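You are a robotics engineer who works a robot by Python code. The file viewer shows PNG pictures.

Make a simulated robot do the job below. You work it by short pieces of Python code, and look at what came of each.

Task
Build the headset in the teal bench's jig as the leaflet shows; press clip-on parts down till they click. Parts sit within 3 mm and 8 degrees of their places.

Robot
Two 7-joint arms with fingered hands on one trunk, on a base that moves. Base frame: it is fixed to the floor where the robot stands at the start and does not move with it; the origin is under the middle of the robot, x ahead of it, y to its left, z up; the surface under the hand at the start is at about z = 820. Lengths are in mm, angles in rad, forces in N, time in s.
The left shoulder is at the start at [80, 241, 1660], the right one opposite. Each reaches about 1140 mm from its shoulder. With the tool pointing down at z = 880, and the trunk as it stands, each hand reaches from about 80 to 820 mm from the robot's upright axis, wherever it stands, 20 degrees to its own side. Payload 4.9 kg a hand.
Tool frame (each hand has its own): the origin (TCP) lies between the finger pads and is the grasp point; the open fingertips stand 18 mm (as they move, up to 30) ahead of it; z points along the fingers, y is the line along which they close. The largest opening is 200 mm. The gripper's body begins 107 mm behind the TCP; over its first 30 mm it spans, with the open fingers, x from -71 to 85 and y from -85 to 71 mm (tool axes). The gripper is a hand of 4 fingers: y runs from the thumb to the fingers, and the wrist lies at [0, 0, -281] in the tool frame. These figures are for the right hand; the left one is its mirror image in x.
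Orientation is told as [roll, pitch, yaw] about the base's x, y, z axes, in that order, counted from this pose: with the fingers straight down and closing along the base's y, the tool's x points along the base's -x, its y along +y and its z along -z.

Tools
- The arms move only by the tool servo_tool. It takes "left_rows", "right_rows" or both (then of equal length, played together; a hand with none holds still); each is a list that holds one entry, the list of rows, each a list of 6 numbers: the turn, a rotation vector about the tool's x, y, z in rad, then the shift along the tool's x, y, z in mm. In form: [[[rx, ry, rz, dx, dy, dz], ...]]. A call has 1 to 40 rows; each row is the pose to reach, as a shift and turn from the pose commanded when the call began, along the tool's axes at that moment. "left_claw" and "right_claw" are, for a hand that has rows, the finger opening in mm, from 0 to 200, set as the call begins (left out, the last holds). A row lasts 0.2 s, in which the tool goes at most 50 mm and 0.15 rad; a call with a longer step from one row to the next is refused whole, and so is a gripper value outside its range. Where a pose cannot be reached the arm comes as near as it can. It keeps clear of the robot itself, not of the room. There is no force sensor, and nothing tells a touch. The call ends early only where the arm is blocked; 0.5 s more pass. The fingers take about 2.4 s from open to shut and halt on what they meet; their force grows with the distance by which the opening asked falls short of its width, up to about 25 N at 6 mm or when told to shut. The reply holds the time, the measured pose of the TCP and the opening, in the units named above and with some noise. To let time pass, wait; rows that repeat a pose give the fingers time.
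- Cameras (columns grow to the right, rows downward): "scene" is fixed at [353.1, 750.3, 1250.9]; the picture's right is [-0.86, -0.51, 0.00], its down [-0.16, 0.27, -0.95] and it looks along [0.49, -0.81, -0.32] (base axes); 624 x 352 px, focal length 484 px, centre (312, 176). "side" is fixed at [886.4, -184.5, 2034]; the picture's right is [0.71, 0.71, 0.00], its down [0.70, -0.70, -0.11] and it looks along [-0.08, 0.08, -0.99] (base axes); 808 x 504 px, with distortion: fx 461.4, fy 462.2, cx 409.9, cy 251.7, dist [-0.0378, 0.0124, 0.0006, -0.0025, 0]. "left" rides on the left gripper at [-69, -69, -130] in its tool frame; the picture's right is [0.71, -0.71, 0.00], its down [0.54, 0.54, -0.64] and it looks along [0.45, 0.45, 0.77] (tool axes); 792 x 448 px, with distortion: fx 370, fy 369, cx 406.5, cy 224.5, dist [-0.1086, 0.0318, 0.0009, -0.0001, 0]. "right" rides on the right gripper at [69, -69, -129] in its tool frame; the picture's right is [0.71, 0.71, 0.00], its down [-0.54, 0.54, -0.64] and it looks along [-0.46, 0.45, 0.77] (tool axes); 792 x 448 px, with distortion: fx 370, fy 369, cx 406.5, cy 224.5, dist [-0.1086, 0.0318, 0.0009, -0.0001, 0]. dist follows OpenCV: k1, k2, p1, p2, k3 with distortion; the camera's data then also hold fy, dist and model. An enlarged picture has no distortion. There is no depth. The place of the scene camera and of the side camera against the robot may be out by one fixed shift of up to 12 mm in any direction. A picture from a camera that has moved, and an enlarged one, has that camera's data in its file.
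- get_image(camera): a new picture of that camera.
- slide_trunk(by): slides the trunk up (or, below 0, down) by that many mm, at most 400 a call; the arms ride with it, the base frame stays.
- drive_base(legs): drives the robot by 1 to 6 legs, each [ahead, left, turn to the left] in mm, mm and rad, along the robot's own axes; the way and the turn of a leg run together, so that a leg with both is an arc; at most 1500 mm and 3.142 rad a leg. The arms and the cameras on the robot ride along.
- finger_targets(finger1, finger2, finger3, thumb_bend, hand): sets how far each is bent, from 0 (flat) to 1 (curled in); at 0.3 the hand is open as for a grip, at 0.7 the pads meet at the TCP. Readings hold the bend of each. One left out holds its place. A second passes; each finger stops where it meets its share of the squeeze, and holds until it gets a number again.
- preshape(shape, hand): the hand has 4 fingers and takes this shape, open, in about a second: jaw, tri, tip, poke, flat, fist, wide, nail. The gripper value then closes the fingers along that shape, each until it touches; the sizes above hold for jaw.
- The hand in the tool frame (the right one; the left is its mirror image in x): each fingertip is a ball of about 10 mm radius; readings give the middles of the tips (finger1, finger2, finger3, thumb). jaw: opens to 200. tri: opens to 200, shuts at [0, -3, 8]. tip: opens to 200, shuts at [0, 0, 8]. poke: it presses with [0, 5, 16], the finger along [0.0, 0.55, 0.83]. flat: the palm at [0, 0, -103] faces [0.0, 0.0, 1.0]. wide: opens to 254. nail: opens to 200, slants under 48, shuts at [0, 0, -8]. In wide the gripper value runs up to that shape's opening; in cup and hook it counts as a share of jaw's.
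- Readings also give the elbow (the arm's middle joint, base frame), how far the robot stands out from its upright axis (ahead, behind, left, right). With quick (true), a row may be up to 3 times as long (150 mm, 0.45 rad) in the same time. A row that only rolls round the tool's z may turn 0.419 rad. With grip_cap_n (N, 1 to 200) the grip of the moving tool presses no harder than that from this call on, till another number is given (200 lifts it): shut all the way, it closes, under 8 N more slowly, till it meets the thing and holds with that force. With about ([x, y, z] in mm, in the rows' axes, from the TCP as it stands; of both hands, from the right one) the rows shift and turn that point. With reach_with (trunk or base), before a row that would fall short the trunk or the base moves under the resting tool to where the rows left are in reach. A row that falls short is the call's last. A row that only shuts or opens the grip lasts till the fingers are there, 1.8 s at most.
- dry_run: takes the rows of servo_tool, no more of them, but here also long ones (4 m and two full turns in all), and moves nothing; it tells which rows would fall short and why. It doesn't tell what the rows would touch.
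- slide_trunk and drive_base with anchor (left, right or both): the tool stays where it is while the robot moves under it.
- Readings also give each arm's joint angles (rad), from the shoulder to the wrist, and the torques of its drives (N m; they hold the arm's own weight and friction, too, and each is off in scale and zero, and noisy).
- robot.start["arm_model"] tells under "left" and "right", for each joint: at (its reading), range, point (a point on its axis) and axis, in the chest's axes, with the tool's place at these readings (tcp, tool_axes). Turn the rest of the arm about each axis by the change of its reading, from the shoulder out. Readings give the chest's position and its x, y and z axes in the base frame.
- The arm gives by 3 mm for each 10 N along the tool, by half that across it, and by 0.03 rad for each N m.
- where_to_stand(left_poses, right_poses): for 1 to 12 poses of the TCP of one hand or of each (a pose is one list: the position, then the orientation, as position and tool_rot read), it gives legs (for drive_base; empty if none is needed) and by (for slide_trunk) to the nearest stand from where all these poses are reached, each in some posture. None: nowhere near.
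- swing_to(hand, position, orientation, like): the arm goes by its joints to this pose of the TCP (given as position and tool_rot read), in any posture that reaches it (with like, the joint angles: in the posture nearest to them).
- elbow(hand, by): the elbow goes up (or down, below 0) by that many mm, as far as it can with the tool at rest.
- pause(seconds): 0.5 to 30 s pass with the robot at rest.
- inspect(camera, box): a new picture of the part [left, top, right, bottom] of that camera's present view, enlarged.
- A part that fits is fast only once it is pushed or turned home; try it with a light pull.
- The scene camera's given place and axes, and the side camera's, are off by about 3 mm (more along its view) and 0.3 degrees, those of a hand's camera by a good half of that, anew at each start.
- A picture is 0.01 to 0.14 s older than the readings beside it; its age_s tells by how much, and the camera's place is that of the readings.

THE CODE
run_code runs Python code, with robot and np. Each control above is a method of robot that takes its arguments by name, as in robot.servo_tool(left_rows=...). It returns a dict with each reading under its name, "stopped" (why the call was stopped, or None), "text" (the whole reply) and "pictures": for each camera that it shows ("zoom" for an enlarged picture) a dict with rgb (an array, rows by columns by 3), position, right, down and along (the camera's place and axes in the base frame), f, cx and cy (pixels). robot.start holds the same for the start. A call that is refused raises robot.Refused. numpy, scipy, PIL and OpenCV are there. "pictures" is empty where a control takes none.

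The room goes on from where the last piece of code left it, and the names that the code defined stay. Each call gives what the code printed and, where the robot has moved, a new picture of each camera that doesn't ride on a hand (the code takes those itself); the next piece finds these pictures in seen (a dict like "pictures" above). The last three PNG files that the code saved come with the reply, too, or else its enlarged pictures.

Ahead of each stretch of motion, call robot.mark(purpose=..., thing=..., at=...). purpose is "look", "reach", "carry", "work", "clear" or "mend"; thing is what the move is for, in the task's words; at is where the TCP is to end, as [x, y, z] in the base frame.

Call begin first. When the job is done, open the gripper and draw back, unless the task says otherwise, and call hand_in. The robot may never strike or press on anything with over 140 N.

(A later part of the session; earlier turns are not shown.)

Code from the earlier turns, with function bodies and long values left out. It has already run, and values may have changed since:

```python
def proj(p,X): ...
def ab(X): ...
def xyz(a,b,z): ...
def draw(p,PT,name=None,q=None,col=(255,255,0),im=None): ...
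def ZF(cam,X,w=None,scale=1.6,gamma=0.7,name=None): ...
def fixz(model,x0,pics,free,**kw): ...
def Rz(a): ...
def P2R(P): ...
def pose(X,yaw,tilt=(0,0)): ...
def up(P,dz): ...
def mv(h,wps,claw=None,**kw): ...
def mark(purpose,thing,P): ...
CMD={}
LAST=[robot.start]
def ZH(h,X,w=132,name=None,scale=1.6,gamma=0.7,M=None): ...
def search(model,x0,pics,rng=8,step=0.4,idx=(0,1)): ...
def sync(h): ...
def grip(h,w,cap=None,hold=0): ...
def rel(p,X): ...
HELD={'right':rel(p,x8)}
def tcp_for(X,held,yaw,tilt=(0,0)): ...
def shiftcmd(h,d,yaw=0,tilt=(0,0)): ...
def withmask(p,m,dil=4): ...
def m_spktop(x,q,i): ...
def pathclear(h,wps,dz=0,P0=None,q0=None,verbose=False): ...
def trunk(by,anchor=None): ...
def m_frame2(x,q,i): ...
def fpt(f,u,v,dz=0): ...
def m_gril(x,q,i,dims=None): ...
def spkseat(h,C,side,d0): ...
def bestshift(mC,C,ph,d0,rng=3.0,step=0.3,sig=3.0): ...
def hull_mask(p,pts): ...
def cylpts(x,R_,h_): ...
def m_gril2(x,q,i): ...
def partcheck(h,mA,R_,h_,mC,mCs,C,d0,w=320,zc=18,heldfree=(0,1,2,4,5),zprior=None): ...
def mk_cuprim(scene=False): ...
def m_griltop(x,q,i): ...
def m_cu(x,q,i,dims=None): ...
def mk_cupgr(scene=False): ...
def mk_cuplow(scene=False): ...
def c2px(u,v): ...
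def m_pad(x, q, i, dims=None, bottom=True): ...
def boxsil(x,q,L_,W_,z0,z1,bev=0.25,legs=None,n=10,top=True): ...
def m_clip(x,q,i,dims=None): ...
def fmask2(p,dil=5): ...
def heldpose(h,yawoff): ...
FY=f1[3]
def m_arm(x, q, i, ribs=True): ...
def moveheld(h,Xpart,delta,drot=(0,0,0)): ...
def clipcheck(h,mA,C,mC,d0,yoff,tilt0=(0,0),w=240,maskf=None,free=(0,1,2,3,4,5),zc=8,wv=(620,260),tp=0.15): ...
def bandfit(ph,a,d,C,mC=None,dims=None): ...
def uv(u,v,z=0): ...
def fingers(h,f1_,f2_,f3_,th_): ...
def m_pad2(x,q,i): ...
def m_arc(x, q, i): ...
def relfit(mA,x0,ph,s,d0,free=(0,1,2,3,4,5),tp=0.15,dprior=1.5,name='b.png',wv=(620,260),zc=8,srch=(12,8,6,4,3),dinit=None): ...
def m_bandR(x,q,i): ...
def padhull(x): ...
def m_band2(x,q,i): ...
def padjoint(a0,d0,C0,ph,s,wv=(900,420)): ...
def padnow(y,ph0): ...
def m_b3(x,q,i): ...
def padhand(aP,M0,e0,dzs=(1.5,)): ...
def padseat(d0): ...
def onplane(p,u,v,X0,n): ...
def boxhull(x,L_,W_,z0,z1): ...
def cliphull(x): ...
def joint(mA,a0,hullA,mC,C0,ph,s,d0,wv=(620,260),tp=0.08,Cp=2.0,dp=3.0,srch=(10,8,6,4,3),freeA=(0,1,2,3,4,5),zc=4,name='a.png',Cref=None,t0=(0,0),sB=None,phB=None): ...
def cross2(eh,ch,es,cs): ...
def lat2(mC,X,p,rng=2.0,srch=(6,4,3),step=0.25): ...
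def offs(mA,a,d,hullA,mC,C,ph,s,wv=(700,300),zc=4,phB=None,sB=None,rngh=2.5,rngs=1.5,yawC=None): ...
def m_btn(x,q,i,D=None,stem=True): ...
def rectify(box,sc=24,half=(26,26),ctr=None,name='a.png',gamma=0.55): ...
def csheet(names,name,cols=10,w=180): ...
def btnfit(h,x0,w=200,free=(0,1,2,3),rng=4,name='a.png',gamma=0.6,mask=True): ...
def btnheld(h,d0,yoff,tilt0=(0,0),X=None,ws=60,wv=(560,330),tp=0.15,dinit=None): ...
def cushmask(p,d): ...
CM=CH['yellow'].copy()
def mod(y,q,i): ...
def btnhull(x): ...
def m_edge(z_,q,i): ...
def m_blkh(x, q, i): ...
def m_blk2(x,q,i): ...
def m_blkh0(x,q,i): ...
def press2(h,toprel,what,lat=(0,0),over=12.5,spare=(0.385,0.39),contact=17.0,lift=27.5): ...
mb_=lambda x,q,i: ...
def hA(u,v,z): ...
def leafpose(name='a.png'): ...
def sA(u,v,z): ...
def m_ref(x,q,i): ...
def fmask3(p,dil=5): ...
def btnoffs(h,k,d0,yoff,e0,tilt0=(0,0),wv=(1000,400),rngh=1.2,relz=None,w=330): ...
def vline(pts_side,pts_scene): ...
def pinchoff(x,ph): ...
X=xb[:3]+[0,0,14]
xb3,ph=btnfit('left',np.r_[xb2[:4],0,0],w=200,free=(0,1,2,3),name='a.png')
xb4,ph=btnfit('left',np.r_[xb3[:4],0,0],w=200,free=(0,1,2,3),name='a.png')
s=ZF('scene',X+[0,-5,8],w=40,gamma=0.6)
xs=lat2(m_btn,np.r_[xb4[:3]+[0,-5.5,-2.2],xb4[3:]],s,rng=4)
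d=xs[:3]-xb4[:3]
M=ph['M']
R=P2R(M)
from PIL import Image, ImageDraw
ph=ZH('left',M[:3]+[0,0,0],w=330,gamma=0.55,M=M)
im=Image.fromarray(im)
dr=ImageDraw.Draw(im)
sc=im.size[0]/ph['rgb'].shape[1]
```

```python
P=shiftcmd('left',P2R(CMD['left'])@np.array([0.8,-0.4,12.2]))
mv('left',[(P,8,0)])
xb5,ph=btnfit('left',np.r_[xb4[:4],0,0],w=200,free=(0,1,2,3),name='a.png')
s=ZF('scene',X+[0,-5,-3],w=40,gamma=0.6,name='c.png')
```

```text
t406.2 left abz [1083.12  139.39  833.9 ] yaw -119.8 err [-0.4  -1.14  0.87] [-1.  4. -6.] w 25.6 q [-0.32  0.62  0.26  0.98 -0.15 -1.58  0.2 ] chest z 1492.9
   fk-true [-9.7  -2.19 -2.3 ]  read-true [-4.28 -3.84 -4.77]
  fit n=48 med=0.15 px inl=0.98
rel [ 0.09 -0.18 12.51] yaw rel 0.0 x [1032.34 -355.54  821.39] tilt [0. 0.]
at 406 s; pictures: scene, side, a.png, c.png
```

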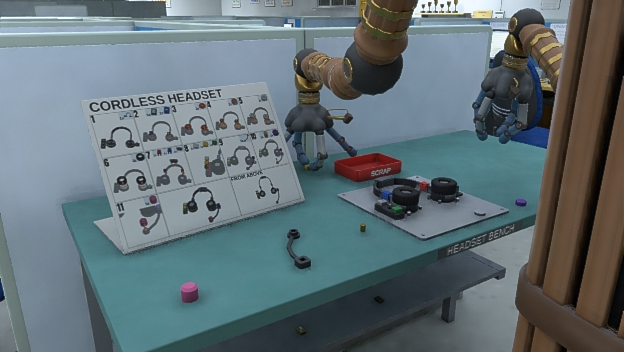

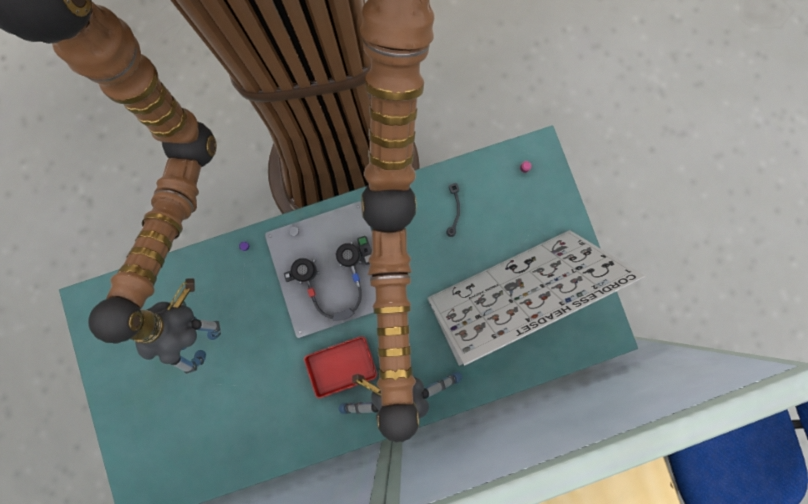

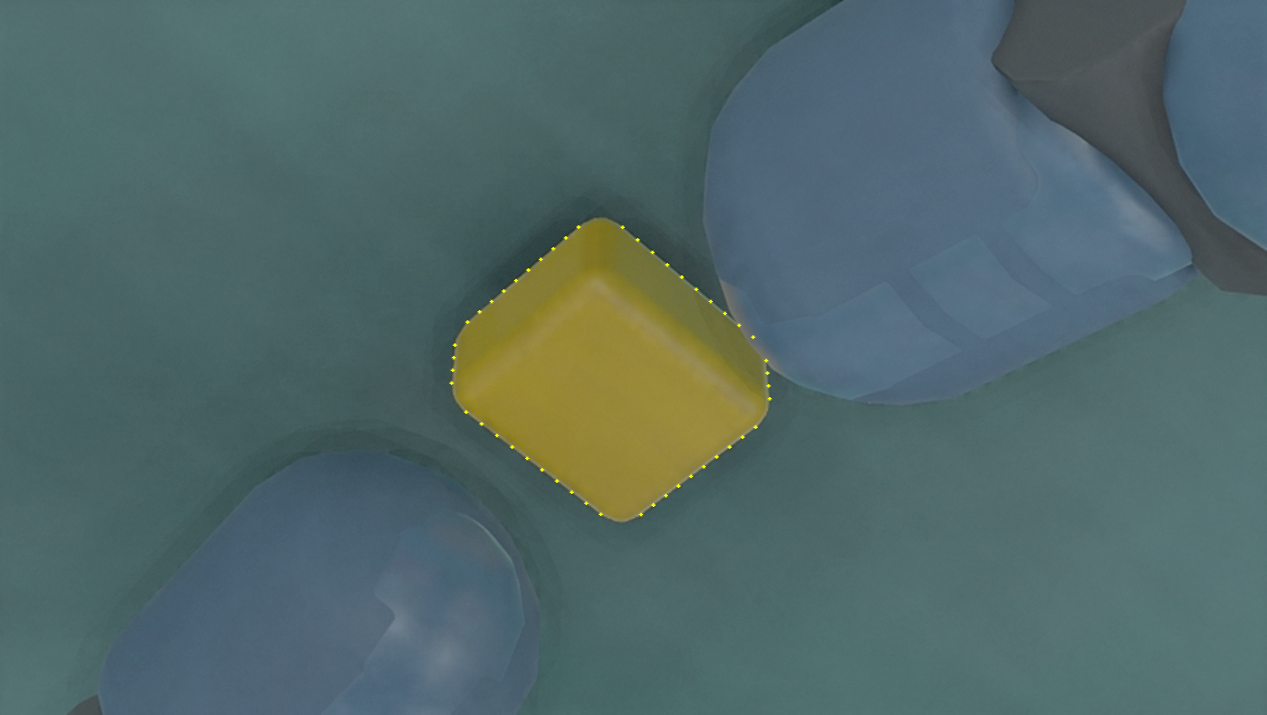

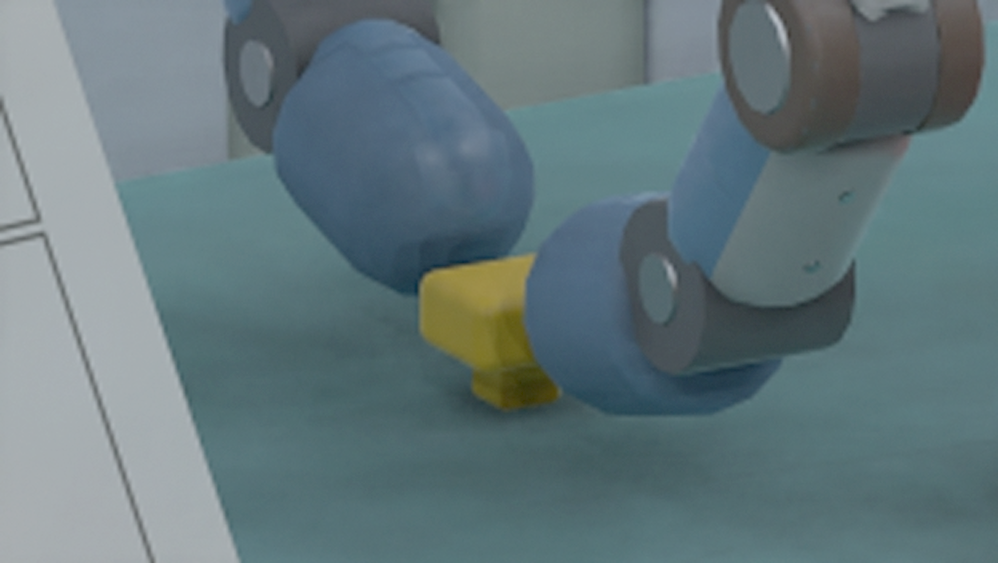

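```python
r=grip('left',0,cap=5)
print(r['left_bend'])
mark('carry','yellow button',np.r_[CM[:2],856])
mv('left',[(up(CMD['left'],10),8,0)])
print(LAST[0]['left_fingertips'])
ph=ZH('left',xb5[:3]+[0,0,20],w=220,gamma=0.55,name='b.png')
s=ZF('scene',X+[0,-5,3],w=40,gamma=0.6,name='c.png')
```

```text
t407.7 left abz [1082.54  139.66  833.8 ] yaw -119.8 err [-0.8  -0.64  0.77] [-2.  2. -6.] w 9.5 q [-0.32  0.62  0.26  0.99 -0.15 -1.58  0.2 ] chest z 1492.9
   fk-true [-10.42  -1.61  -2.79]  read-true [-4.86 -3.57 -4.87]
[[-131.4, 0.3, -2.9], [0.3, 14.4, -6.9], [134.0, 0.6, -3.5], [0.4, -15.5, -8.2]]
[0.15, 0.73, 0.13, 0.63]
t408.6 left abz [1082.94  140.2   842.4 ] yaw -119.8 err [-0.2  -0.34 -0.63] [-2.  2. -6.] w 9.4 q [-0.32  0.62  0.26  1.01 -0.15 -1.61  0.2 ] chest z 1492.9
   fk-true [-9.33 -2.37 -2.56]  read-true [-4.46 -3.04 -6.27]
[[-121.2, -0.2, 4.9], [0.3, 14.4, -6.9], [125.9, 0.1, 0.2], [0.4, -15.5, -8.2]]
at 409 s; pictures: scene, side, b.png, c.png
```

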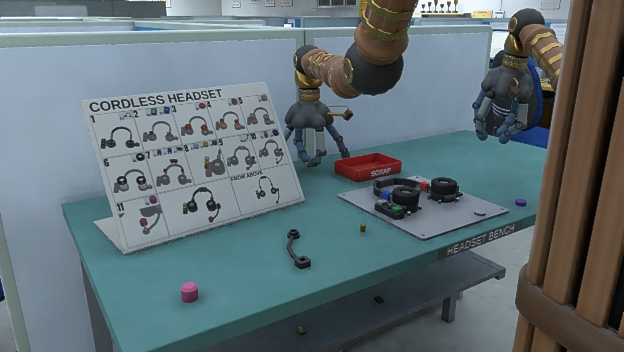

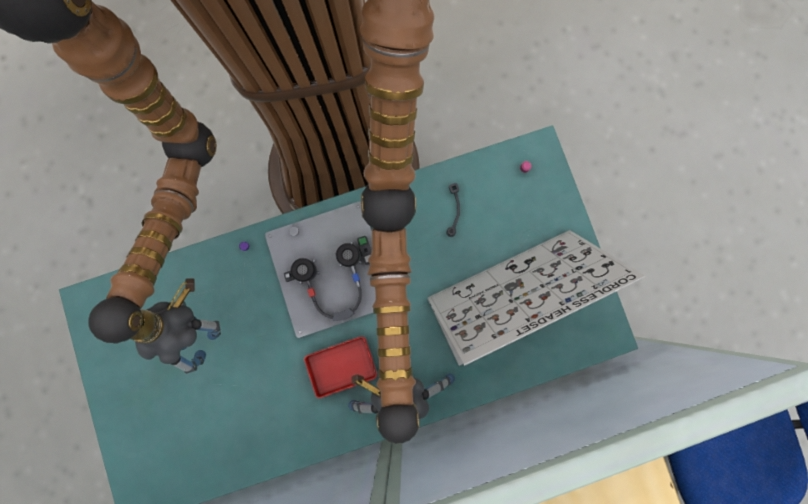

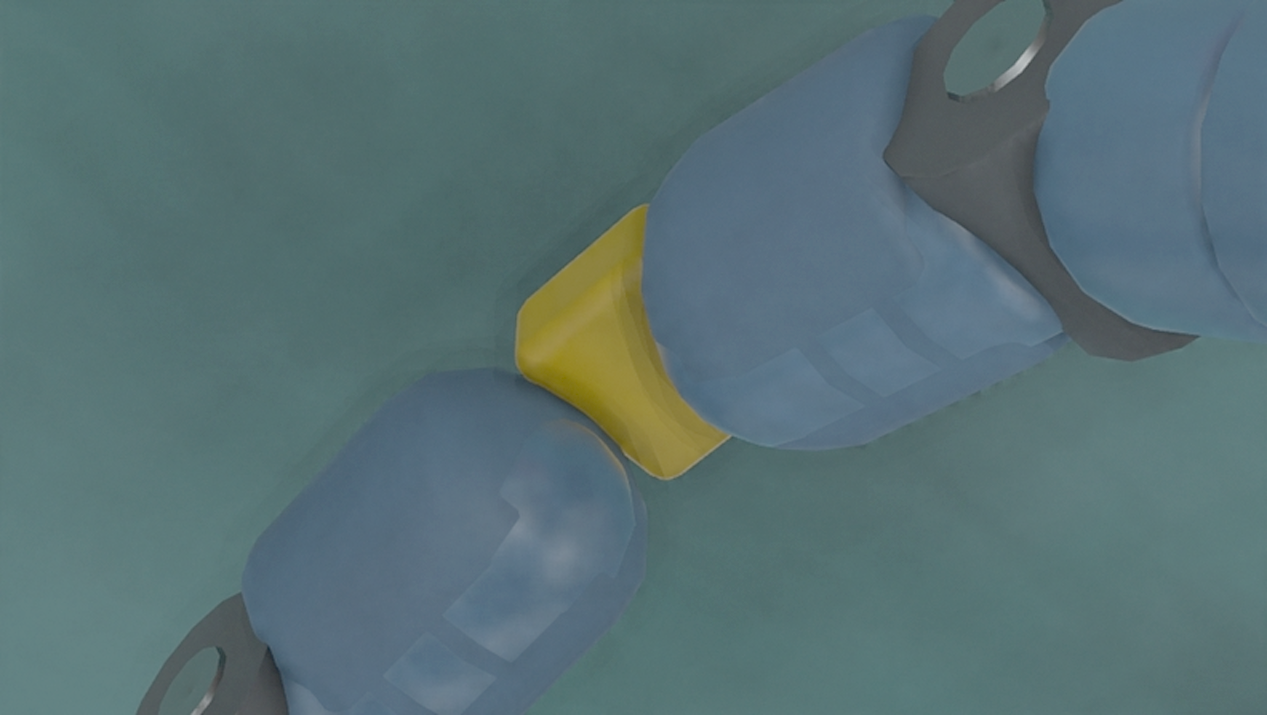

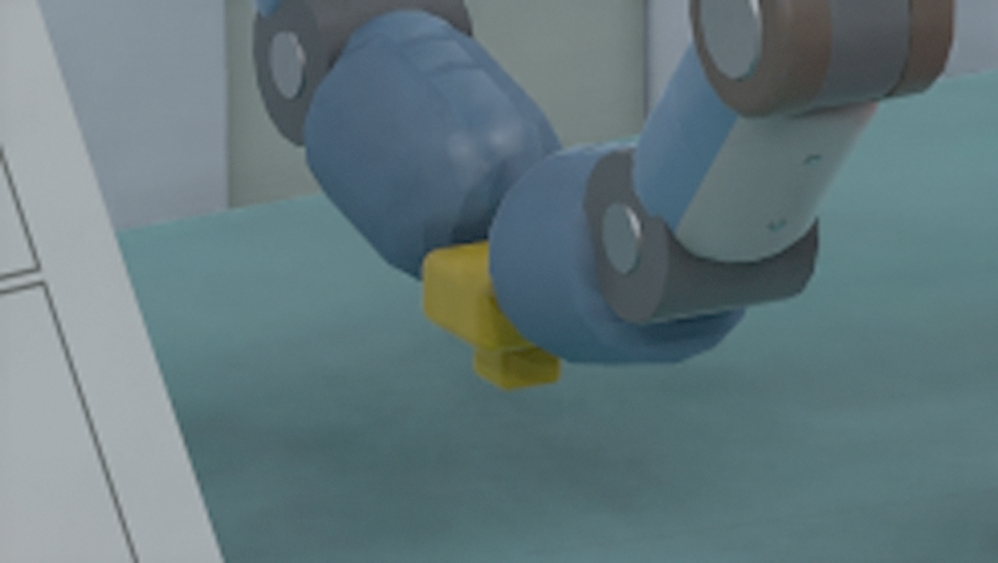

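```python
HELD['left']=np.array([0.1,-0.5,13.0])
a,d,ph,s=btnheld('left',d,0.0)
print('rel',rel(ph,a[:3]),'yaw rel',np.degrees(a[3]-ph['M'][5]),'tilt',np.degrees(a[4:6]),'d',d)
print(ab(CM),CM,np.degrees(FY))
HELD['left']=rel(ph,a[:3])
```

```text
fit n=65 med=0.19 px inl=0.89
rel [ 0.67 -1.3  13.06] yaw-FY -94.8 tilt about u,v [ 0.73 -1.29] d [-1.05 -6.3  -2.14]
rel [ 0.67 -1.3  13.06] yaw rel -0.5160822740128487 tilt [ 0.1  -1.48] d [-1.05 -6.3  -2.14]
[710.71 161.35 838.3 ] [ 708.5  -170.77  838.3 ] -25.505152535387204
at 409 s; pictures: b.png
```

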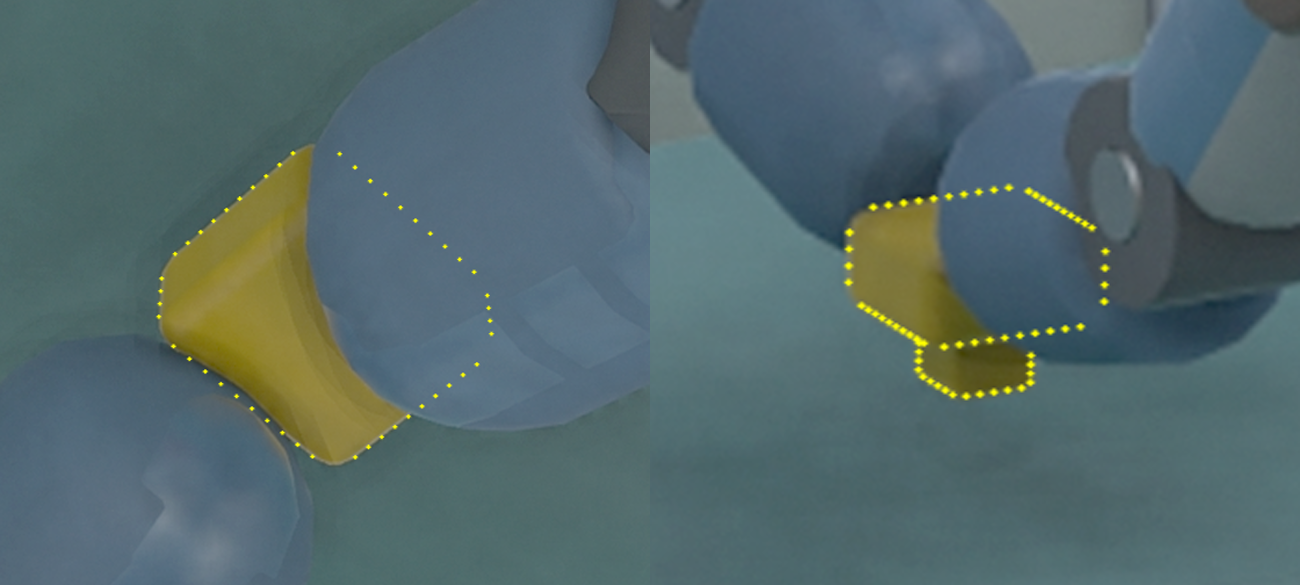

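```python
sync('left')
yawB=FY-np.pi/2+np.radians(0.5)
d0=np.array([-1.0,-5.5,-2.2])
Pt=tcp_for(CM-d0+[0,0,42],HELD['left'],yawB)
print(ab(Pt[:3]),np.degrees(Pt[5]))
mark('carry','yellow button',np.r_[Pt[:2],853])
trunk(74)
W1=pose(xyz(1025,100,920),np.radians(-119)); W2=pose(xyz(850,105,925),np.radians(-116)); W3=up(Pt,18)
print(pathclear('left',[W1,W2,W3,Pt]))
```

```text
[710.48 166.08 895.56] -115.00515253538721
t410.1 left abz [1083.08  141.05  915.2 ] yaw -119.8 err [ 0.5  0.7 -1.2] [-2.  2.  0.] w 9.4 q [-0.33  0.62  0.28  1.01 -0.16 -1.61  0.19] chest z 1564.4
t410.1 right abz [ 798.56 -272.55 1011.  ] yaw -116.4 err [-2.42 -1.65  1.  ] [-1.  2. -6.] w 49.3 q [ 0.33  0.03 -0.08  2.06  0.09 -1.89 -0.38] chest z 1564.4
[-583.0, 257.0]
Traceback (most recent call last):
  File "code286", line 9, in <module>
    print(pathclear('left',[W1,W2,W3,Pt]))
          ~~~~~~~~~^^^^^^^^^^^^^^^^^^^^^^
  File "code118", line 3, in pathclear
    L=timed(P0,wps); c,CA_=chest(); q=np.array(LAST[0][h+'_joint angles']) if q0 is None else q0
IndexError: invalid index to scalar variable.
at 410 s; pictures: scene, side
```

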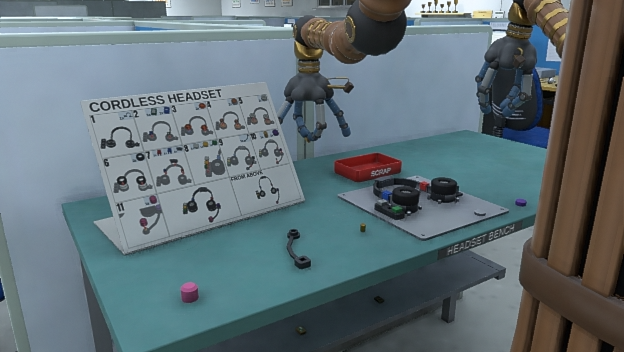

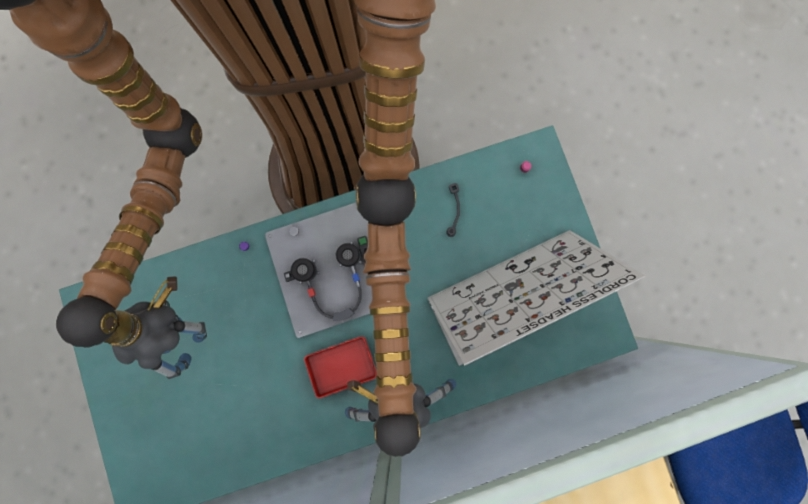

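```python
wps=[(W1,25,20),(W2,35,30),(W3,30,10),(Pt,12,0)]
print(pathclear('left',wps))
print(LAST[0]['left_fingertips'])
```

```text
15 rows {'fore': 132, 'wrist': 143, 'neck': 108, 'hand': 70, 'cam': 185, 'wall_hand': 76, 'wall_cam': 199, '-err': -0.0} q [-0.67 -0.2   0.17  2.01  0.04 -1.81  0.69]
[-0.67 -0.2   0.17  2.01  0.04 -1.81  0.69]
[[-121.2, -0.2, 4.9], [0.3, 14.4, -6.9], [120.9, -0.4, 4.1], [0.4, -15.5, -8.2]]
at 410 s; pictures: none, as the robot has not moved
```

```python
mv('left',wps)
print(LAST[0]['left_fingertips'])
ph=ZH('left',CM-d0+[0,0,10],w=420,gamma=0.5,name='b.png')
s=ZF('scene',CM+uv(0,-40,25),w=110,gamma=0.6,name='c.png')
```

```text
t414.2 left abz [711.77 166.19 895.2 ] yaw -114.6 err [ 1.2  -0.47 -0.36] [3. 1. 6.] w 9.6 q [-0.65 -0.21  0.15  2.02  0.03 -1.81  0.7 ] chest z 1565.3
   fk-true [-7.24 -2.77 -4.56]  read-true [-3.17 -2.93 -6.63]
[[-121.2, -0.2, 4.9], [0.3, 14.4, -6.9], [120.9, -0.4, 4.1], [0.4, -14.0, -7.0]]
at 414 s; pictures: scene, side, b.png, c.png
```

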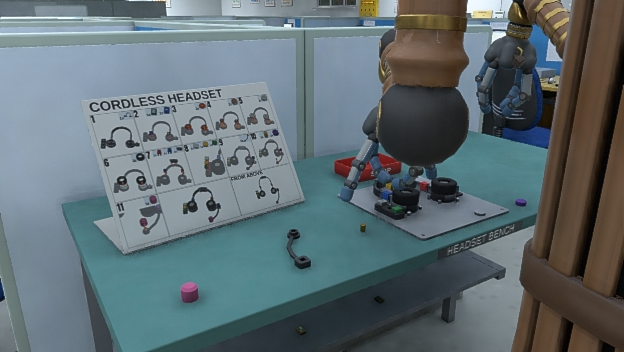

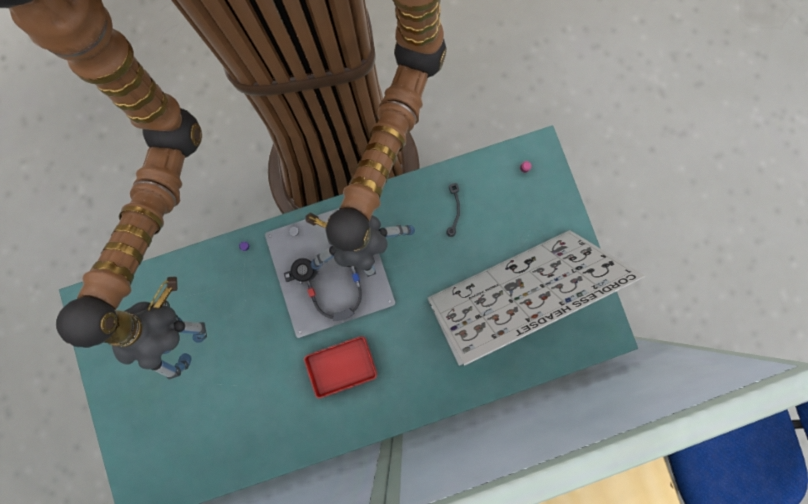

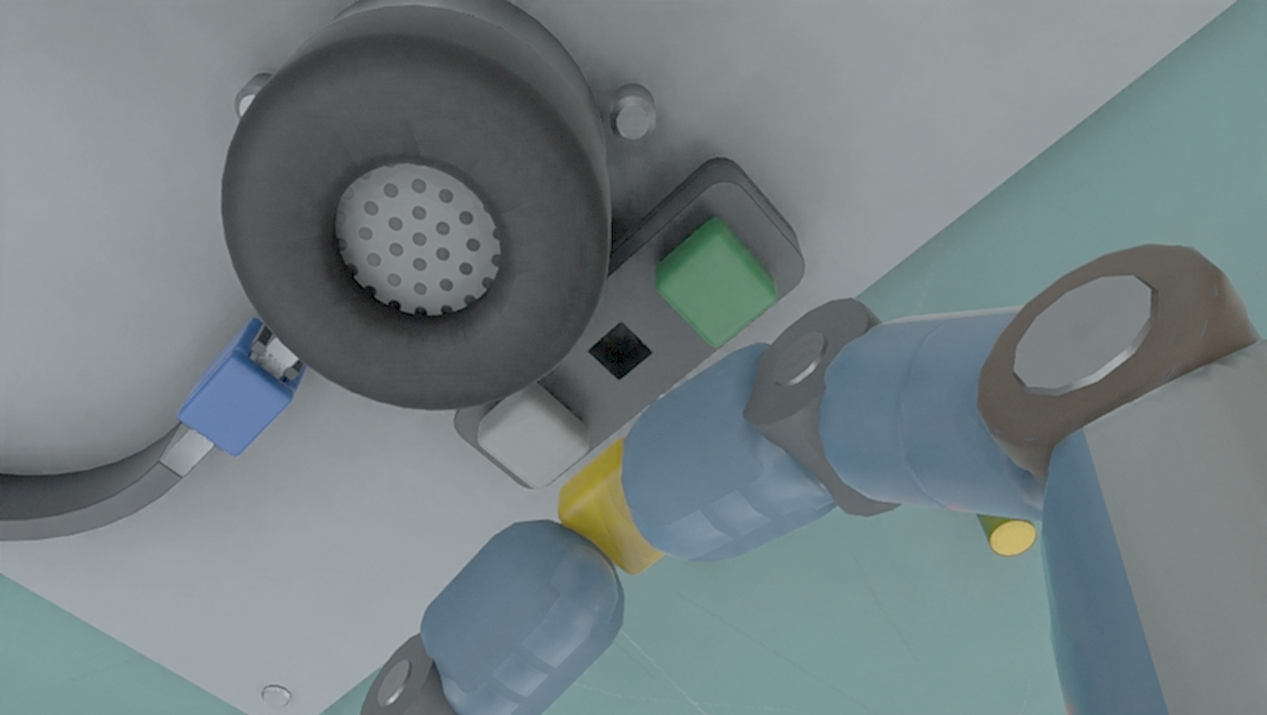

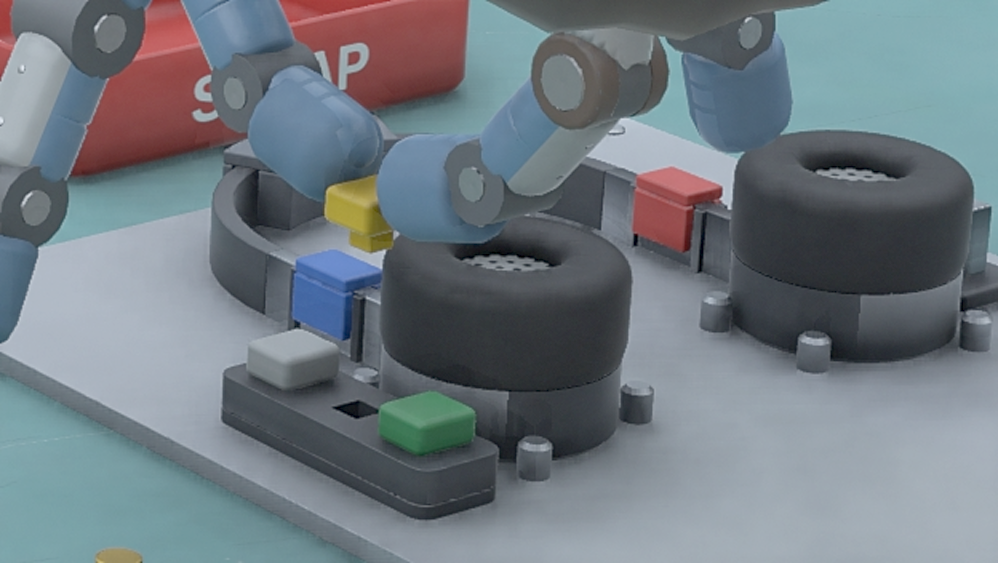

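```python
h='left'
x0=heldpose(h,-0.009)
ph=fmask2(ZH(h,x0[:3]+[0,0,8],w=220,gamma=0.55)); s=fmask2(ZF('scene',CM+[0,0,26],w=60,gamma=0.6),3)
x0=search(m_btn,x0,[ph],rng=2.5,step=0.4)
a,d=relfit(m_btn,x0,ph,s,d0,zc=8,wv=(560,330),tp=0.15)
phB=fmask2(ZH(h,CM-d,w=300,gamma=0.42,M=ph['M']))
qh=withmask(withmask(phB,hull_mask(phB,btnhull(a)),2),cushmask(phB,d),3)
Ch=lat2(m_ref,np.r_[CM-d,FY],qh,rng=4,srch=(6,4,3),step=0.3); Ch=fixz(m_ref,Ch,[qh],(0,1,2,3),srch=(4,3))
Cs=lat2(m_ref,np.r_[CM,FY],s,rng=0.75)
aS=np.r_[a[:3]+d,a[3:]]
e,gap=cross2(a[:3]-Ch[:3],a[:3]-ph['position'],aS[:3]-Cs[:3],aS[:3]-s['position'])
U=Rz(FY).T; print('stem-hole',U@e,gap,'hand',U@(a[:3]-Ch[:3]),'scene',U@(aS[:3]-Cs[:3]),np.degrees(a[3]-Ch[3])+90)
i1=draw(phB,m_ref(Ch,phB,0),col=(0,255,0),im=draw(phB,m_btn(a,phB,0)),name='a.png'); i2=draw(s,m_ref(Cs,s,1),col=(0,255,0),im=draw(s,m_btn(aS,s,1)),name='c.png')
```

```text
fit n=72 med=0.31 px inl=0.90
rel [ 0.66 -0.92 13.69] yaw-FY -90.3 tilt about u,v [-0.25 -1.67] d [-1.1  -5.7  -1.38]
  fit n=172 med=1.27 px inl=0.58
  fit n=192 med=0.49 px inl=0.85
  fit n=149 med=1.03 px inl=0.60
stem-hole [-0.97  0.59 42.24] 0.8016468903750974 hand [-1.29  0.36 42.1 ] scene [ 1.04 -0.86 41.59] 0.7324585797094727
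at 414 s; pictures: b.png, a.png, c.png
```

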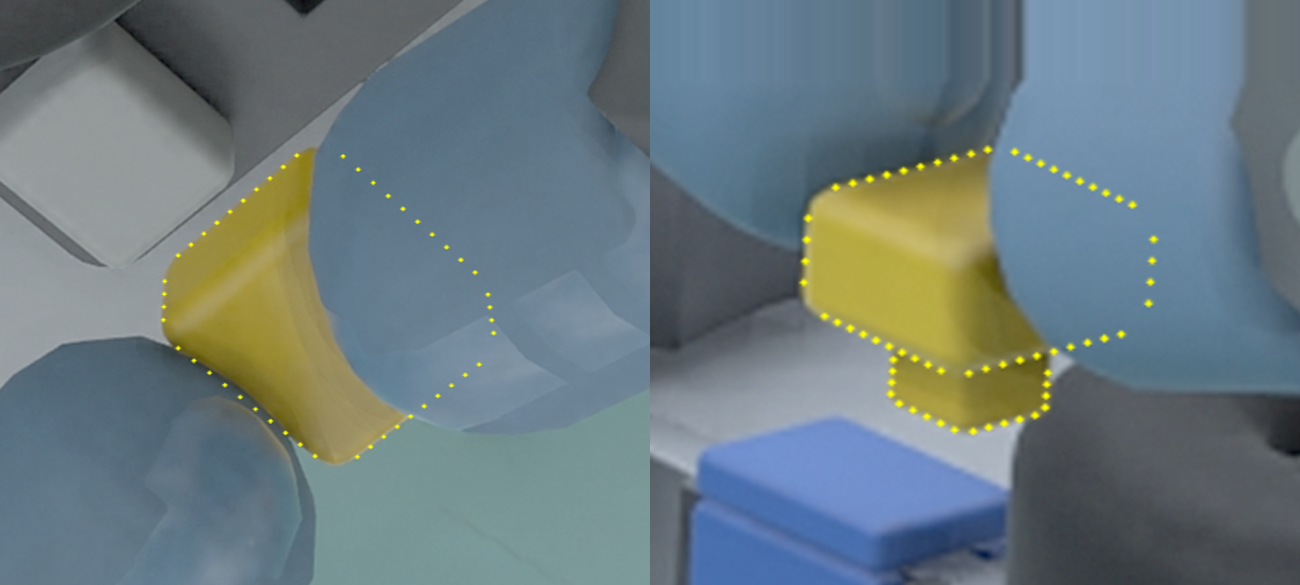

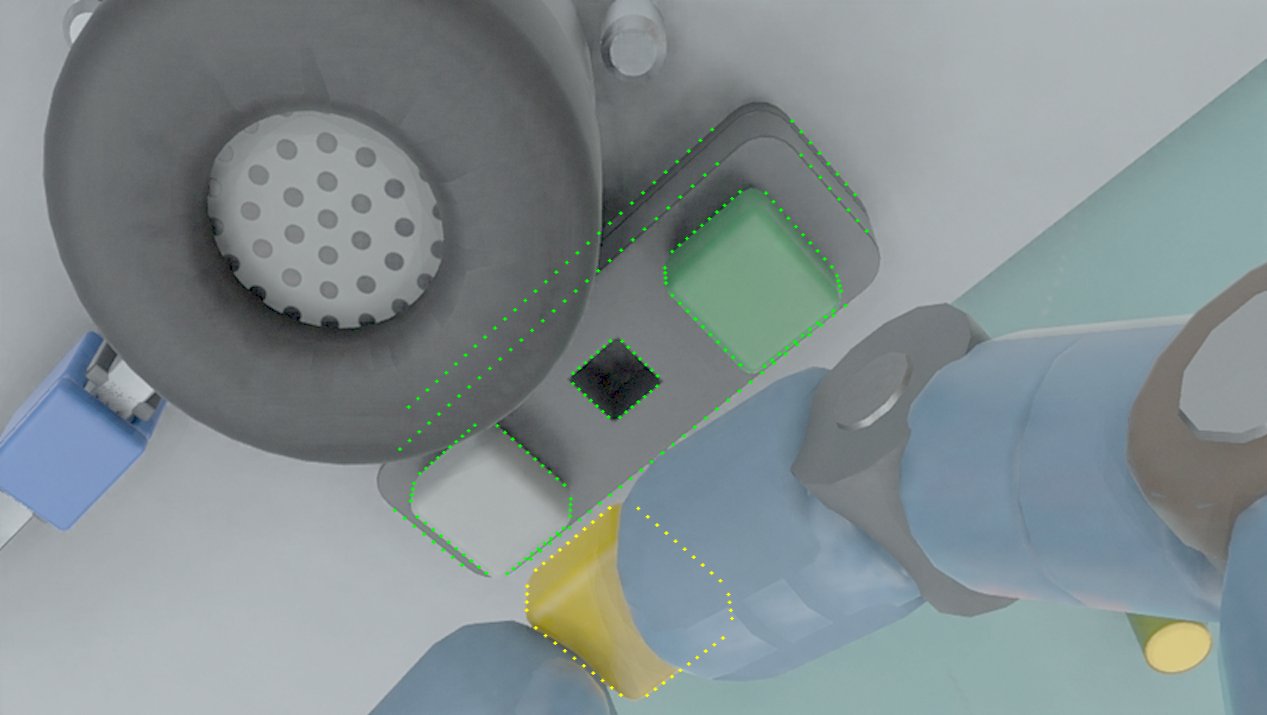

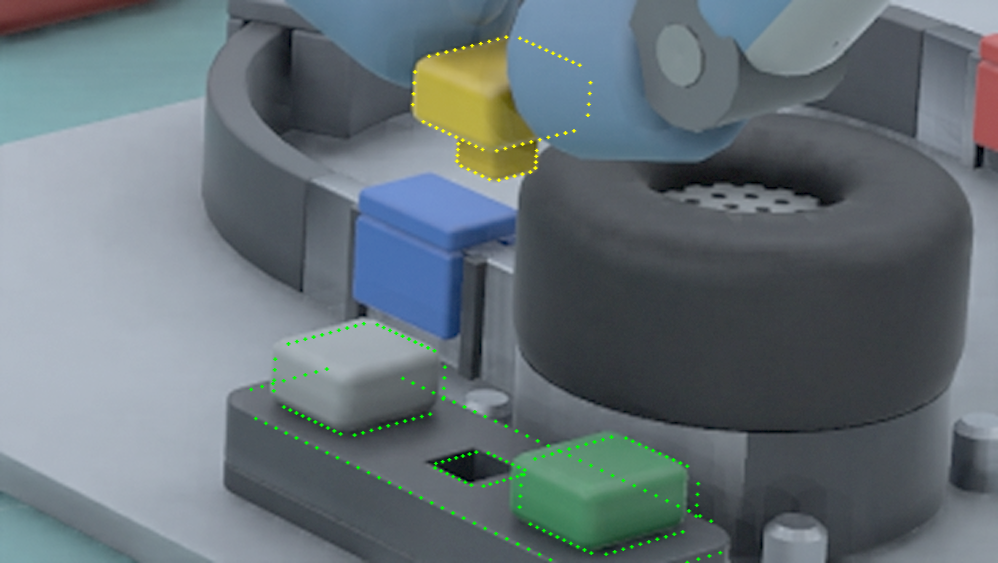

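```python
s2=ZF('scene',CM+[0,0,8],w=60,gamma=0.6)
Cs=lat2(m_ref,np.r_[CM,FY],s2,rng=2.0,step=0.2,srch=(5,3,2))
print(Rz(FY).T@(Cs[:3]-CM))
draw(s2,m_ref(Cs,s2,1),col=(0,255,0),name='c.png')
e,gap=cross2(a[:3]-Ch[:3],a[:3]-ph['position'],aS[:3]-Cs[:3],aS[:3]-s['position'])
print('stem-hole',U@e,gap,'hand',U@(a[:3]-Ch[:3]),'scene',U@(aS[:3]-Cs[:3]))
```

```text
fit n=157 med=0.86 px inl=0.76
[1.32 1.56 0.7 ]
stem-hole [-1.49  0.2  42.19] 0.329349309066505 hand [-1.29  0.36 42.1 ] scene [ 0.31 -1.69 41.14]
at 414 s; pictures: c.png
```

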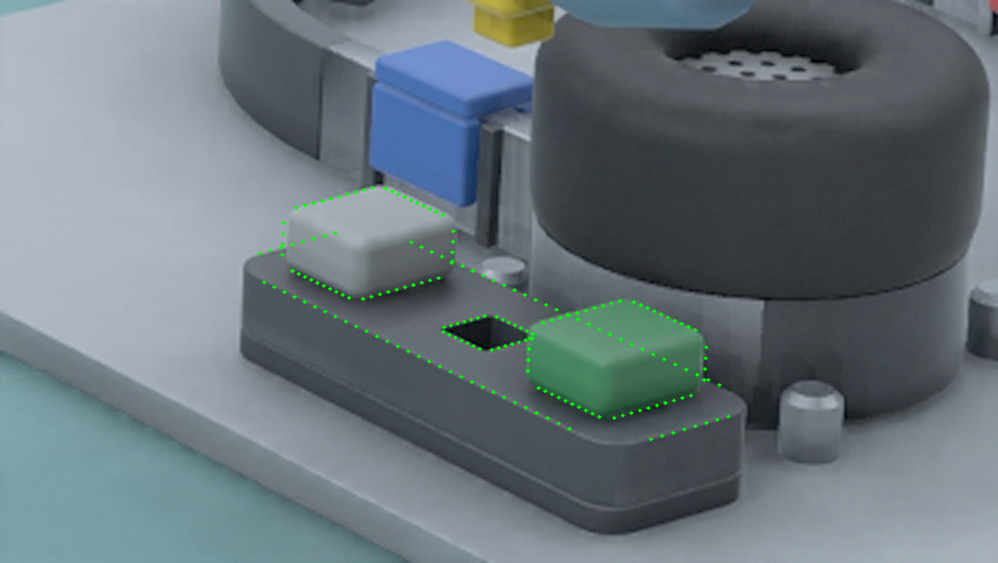

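```python
CM_old=CM.copy(); CM=Cs[:3].copy()
HELD[h]=rel(ph,a[:3])
P=shiftcmd(h,uv(1.5,0.6,-30.5),yaw=np.radians(-0.5))
mv(h,[(P,10,0)])
print(LAST[0]['left_fingertips'])
a,d,e,yo=btnoffs(h,0,d,-0.009,(0,0.8,11.7))
s3=ZF('scene',CM+uv(0,-120,10),w=50,gamma=0.6,name='c.png')
```

```text
t415.3 left abz [712.56 164.36 863.8 ] yaw -115.2 err [-0.51 -2.37 -1.26] [4. 1. 6.] w 8.6 q [-0.65 -0.21  0.15  1.94  0.03 -1.74  0.69] chest z 1565.3
   fk-true [-6.19 -5.04 -4.22]  read-true [-3.86 -5.38 -7.53]
[[-121.2, -0.2, 4.9], [0.3, 14.9, -7.1], [120.9, -0.4, 4.1], [0.4, -14.0, -7.0]]
  fit n=70 med=0.37 px inl=0.91
rel [ 0.36 -1.61 13.34] yaw-FY -90.3 tilt about u,v [0.21 3.82] d [ 0.59 -5.29 -1.4 ]
  fit n=97 med=0.91 px inl=0.67
  fit n=95 med=0.49 px inl=0.79
  fit n=173 med=1.07 px inl=0.70
stem-hole uvz [-0.16 -0.76 11.25] gap 0.26 | hand [-0.34 -0.98 11.89] scene [ 1.76 -2.71 10.08] yaw to block -179.9
at 415 s; pictures: scene, side, b.png, a.png, c.png
```

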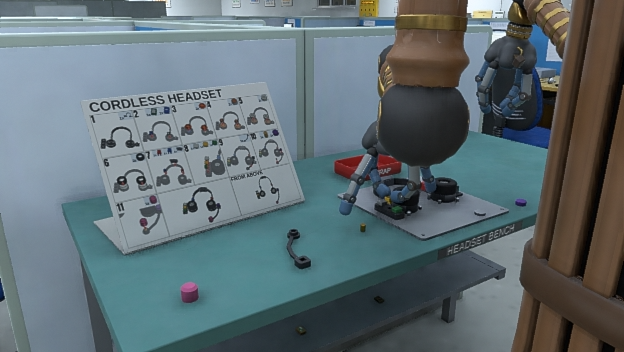

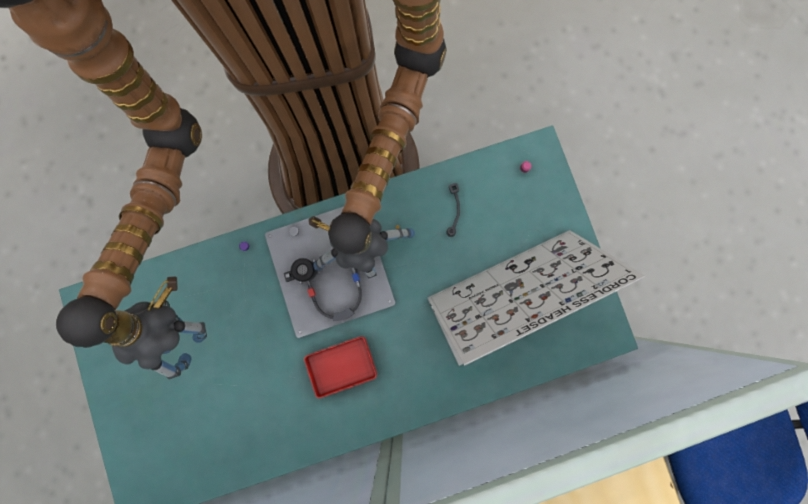

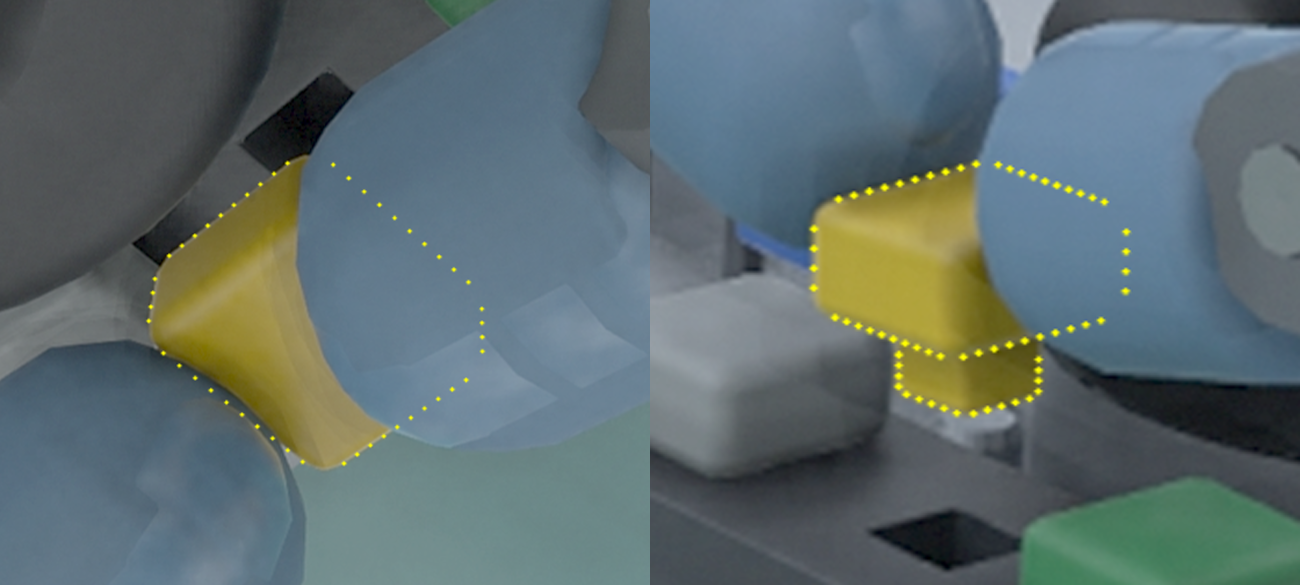

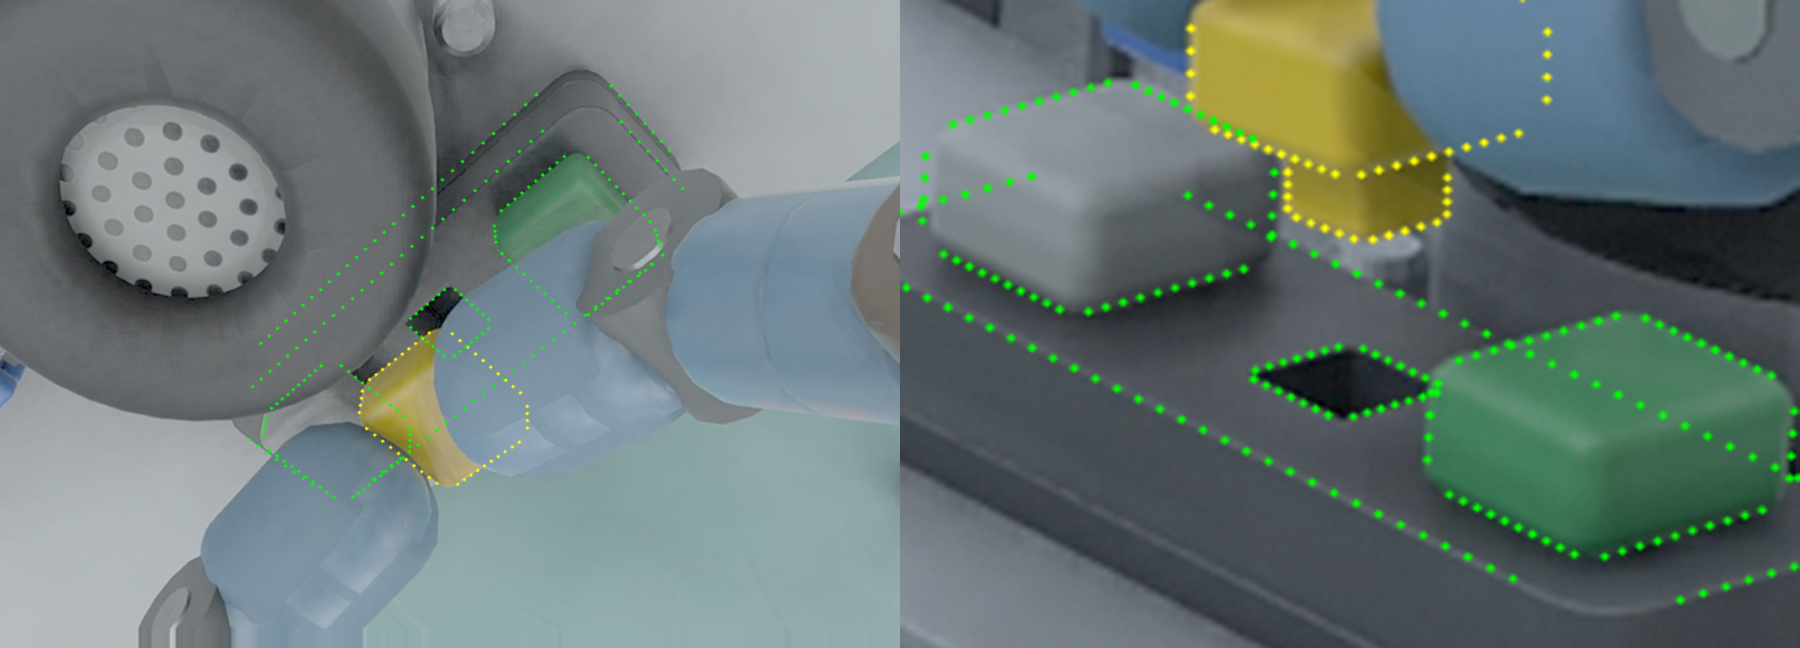

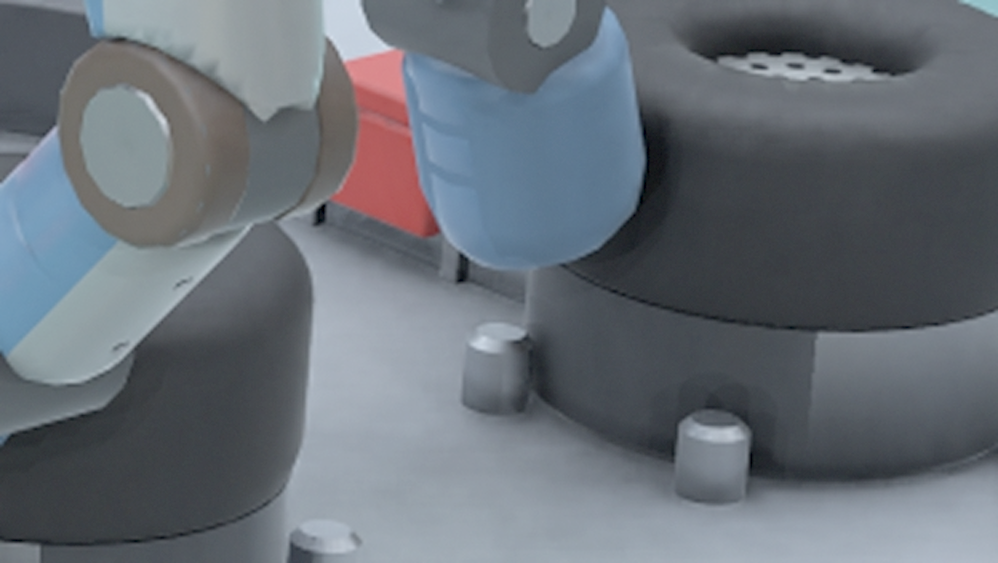

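```python
P=shiftcmd(h,uv(0.1,1.1,-9.3))
mv(h,[(P,6,0)])
print(LAST[0]['left_fingertips'])
a,d,e,yo=btnoffs(h,0,d,yo,(0,0.2,2.0),tilt0=a[4:6])
```

```text
t416.1 left abz [714.1  167.35 854.9 ] yaw -115.0 err [ 1.63 -1.32 -0.86] [ 4. -1.  8.] w 9.6 q [-0.69 -0.21  0.19  1.92  0.04 -1.71  0.7 ] chest z 1565.3
   fk-true [-7.98 -4.94 -4.83]  read-true [-2.42 -3.5  -7.13]
[[-121.2, -0.2, 4.9], [-0.1, 12.8, -8.2], [120.9, -0.4, 4.1], [0.4, -14.0, -7.0]]
  fit n=72 med=0.31 px inl=0.94
rel [ 0.12 -1.72 12.81] yaw-FY -89.9 tilt about u,v [-0.27  0.99] d [-1.24 -5.37 -1.75]
  fit n=75 med=0.88 px inl=0.71
  fit n=76 med=0.61 px inl=0.79
  fit n=136 med=0.97 px inl=0.73
stem-hole uvz [0.08 0.68 2.39] gap 0.05 | hand [-0.4   0.18  3.44] scene [ 1.67 -0.84  1.49] yaw to block -179.5
at 416 s; pictures: scene, side, b.png, a.png
```

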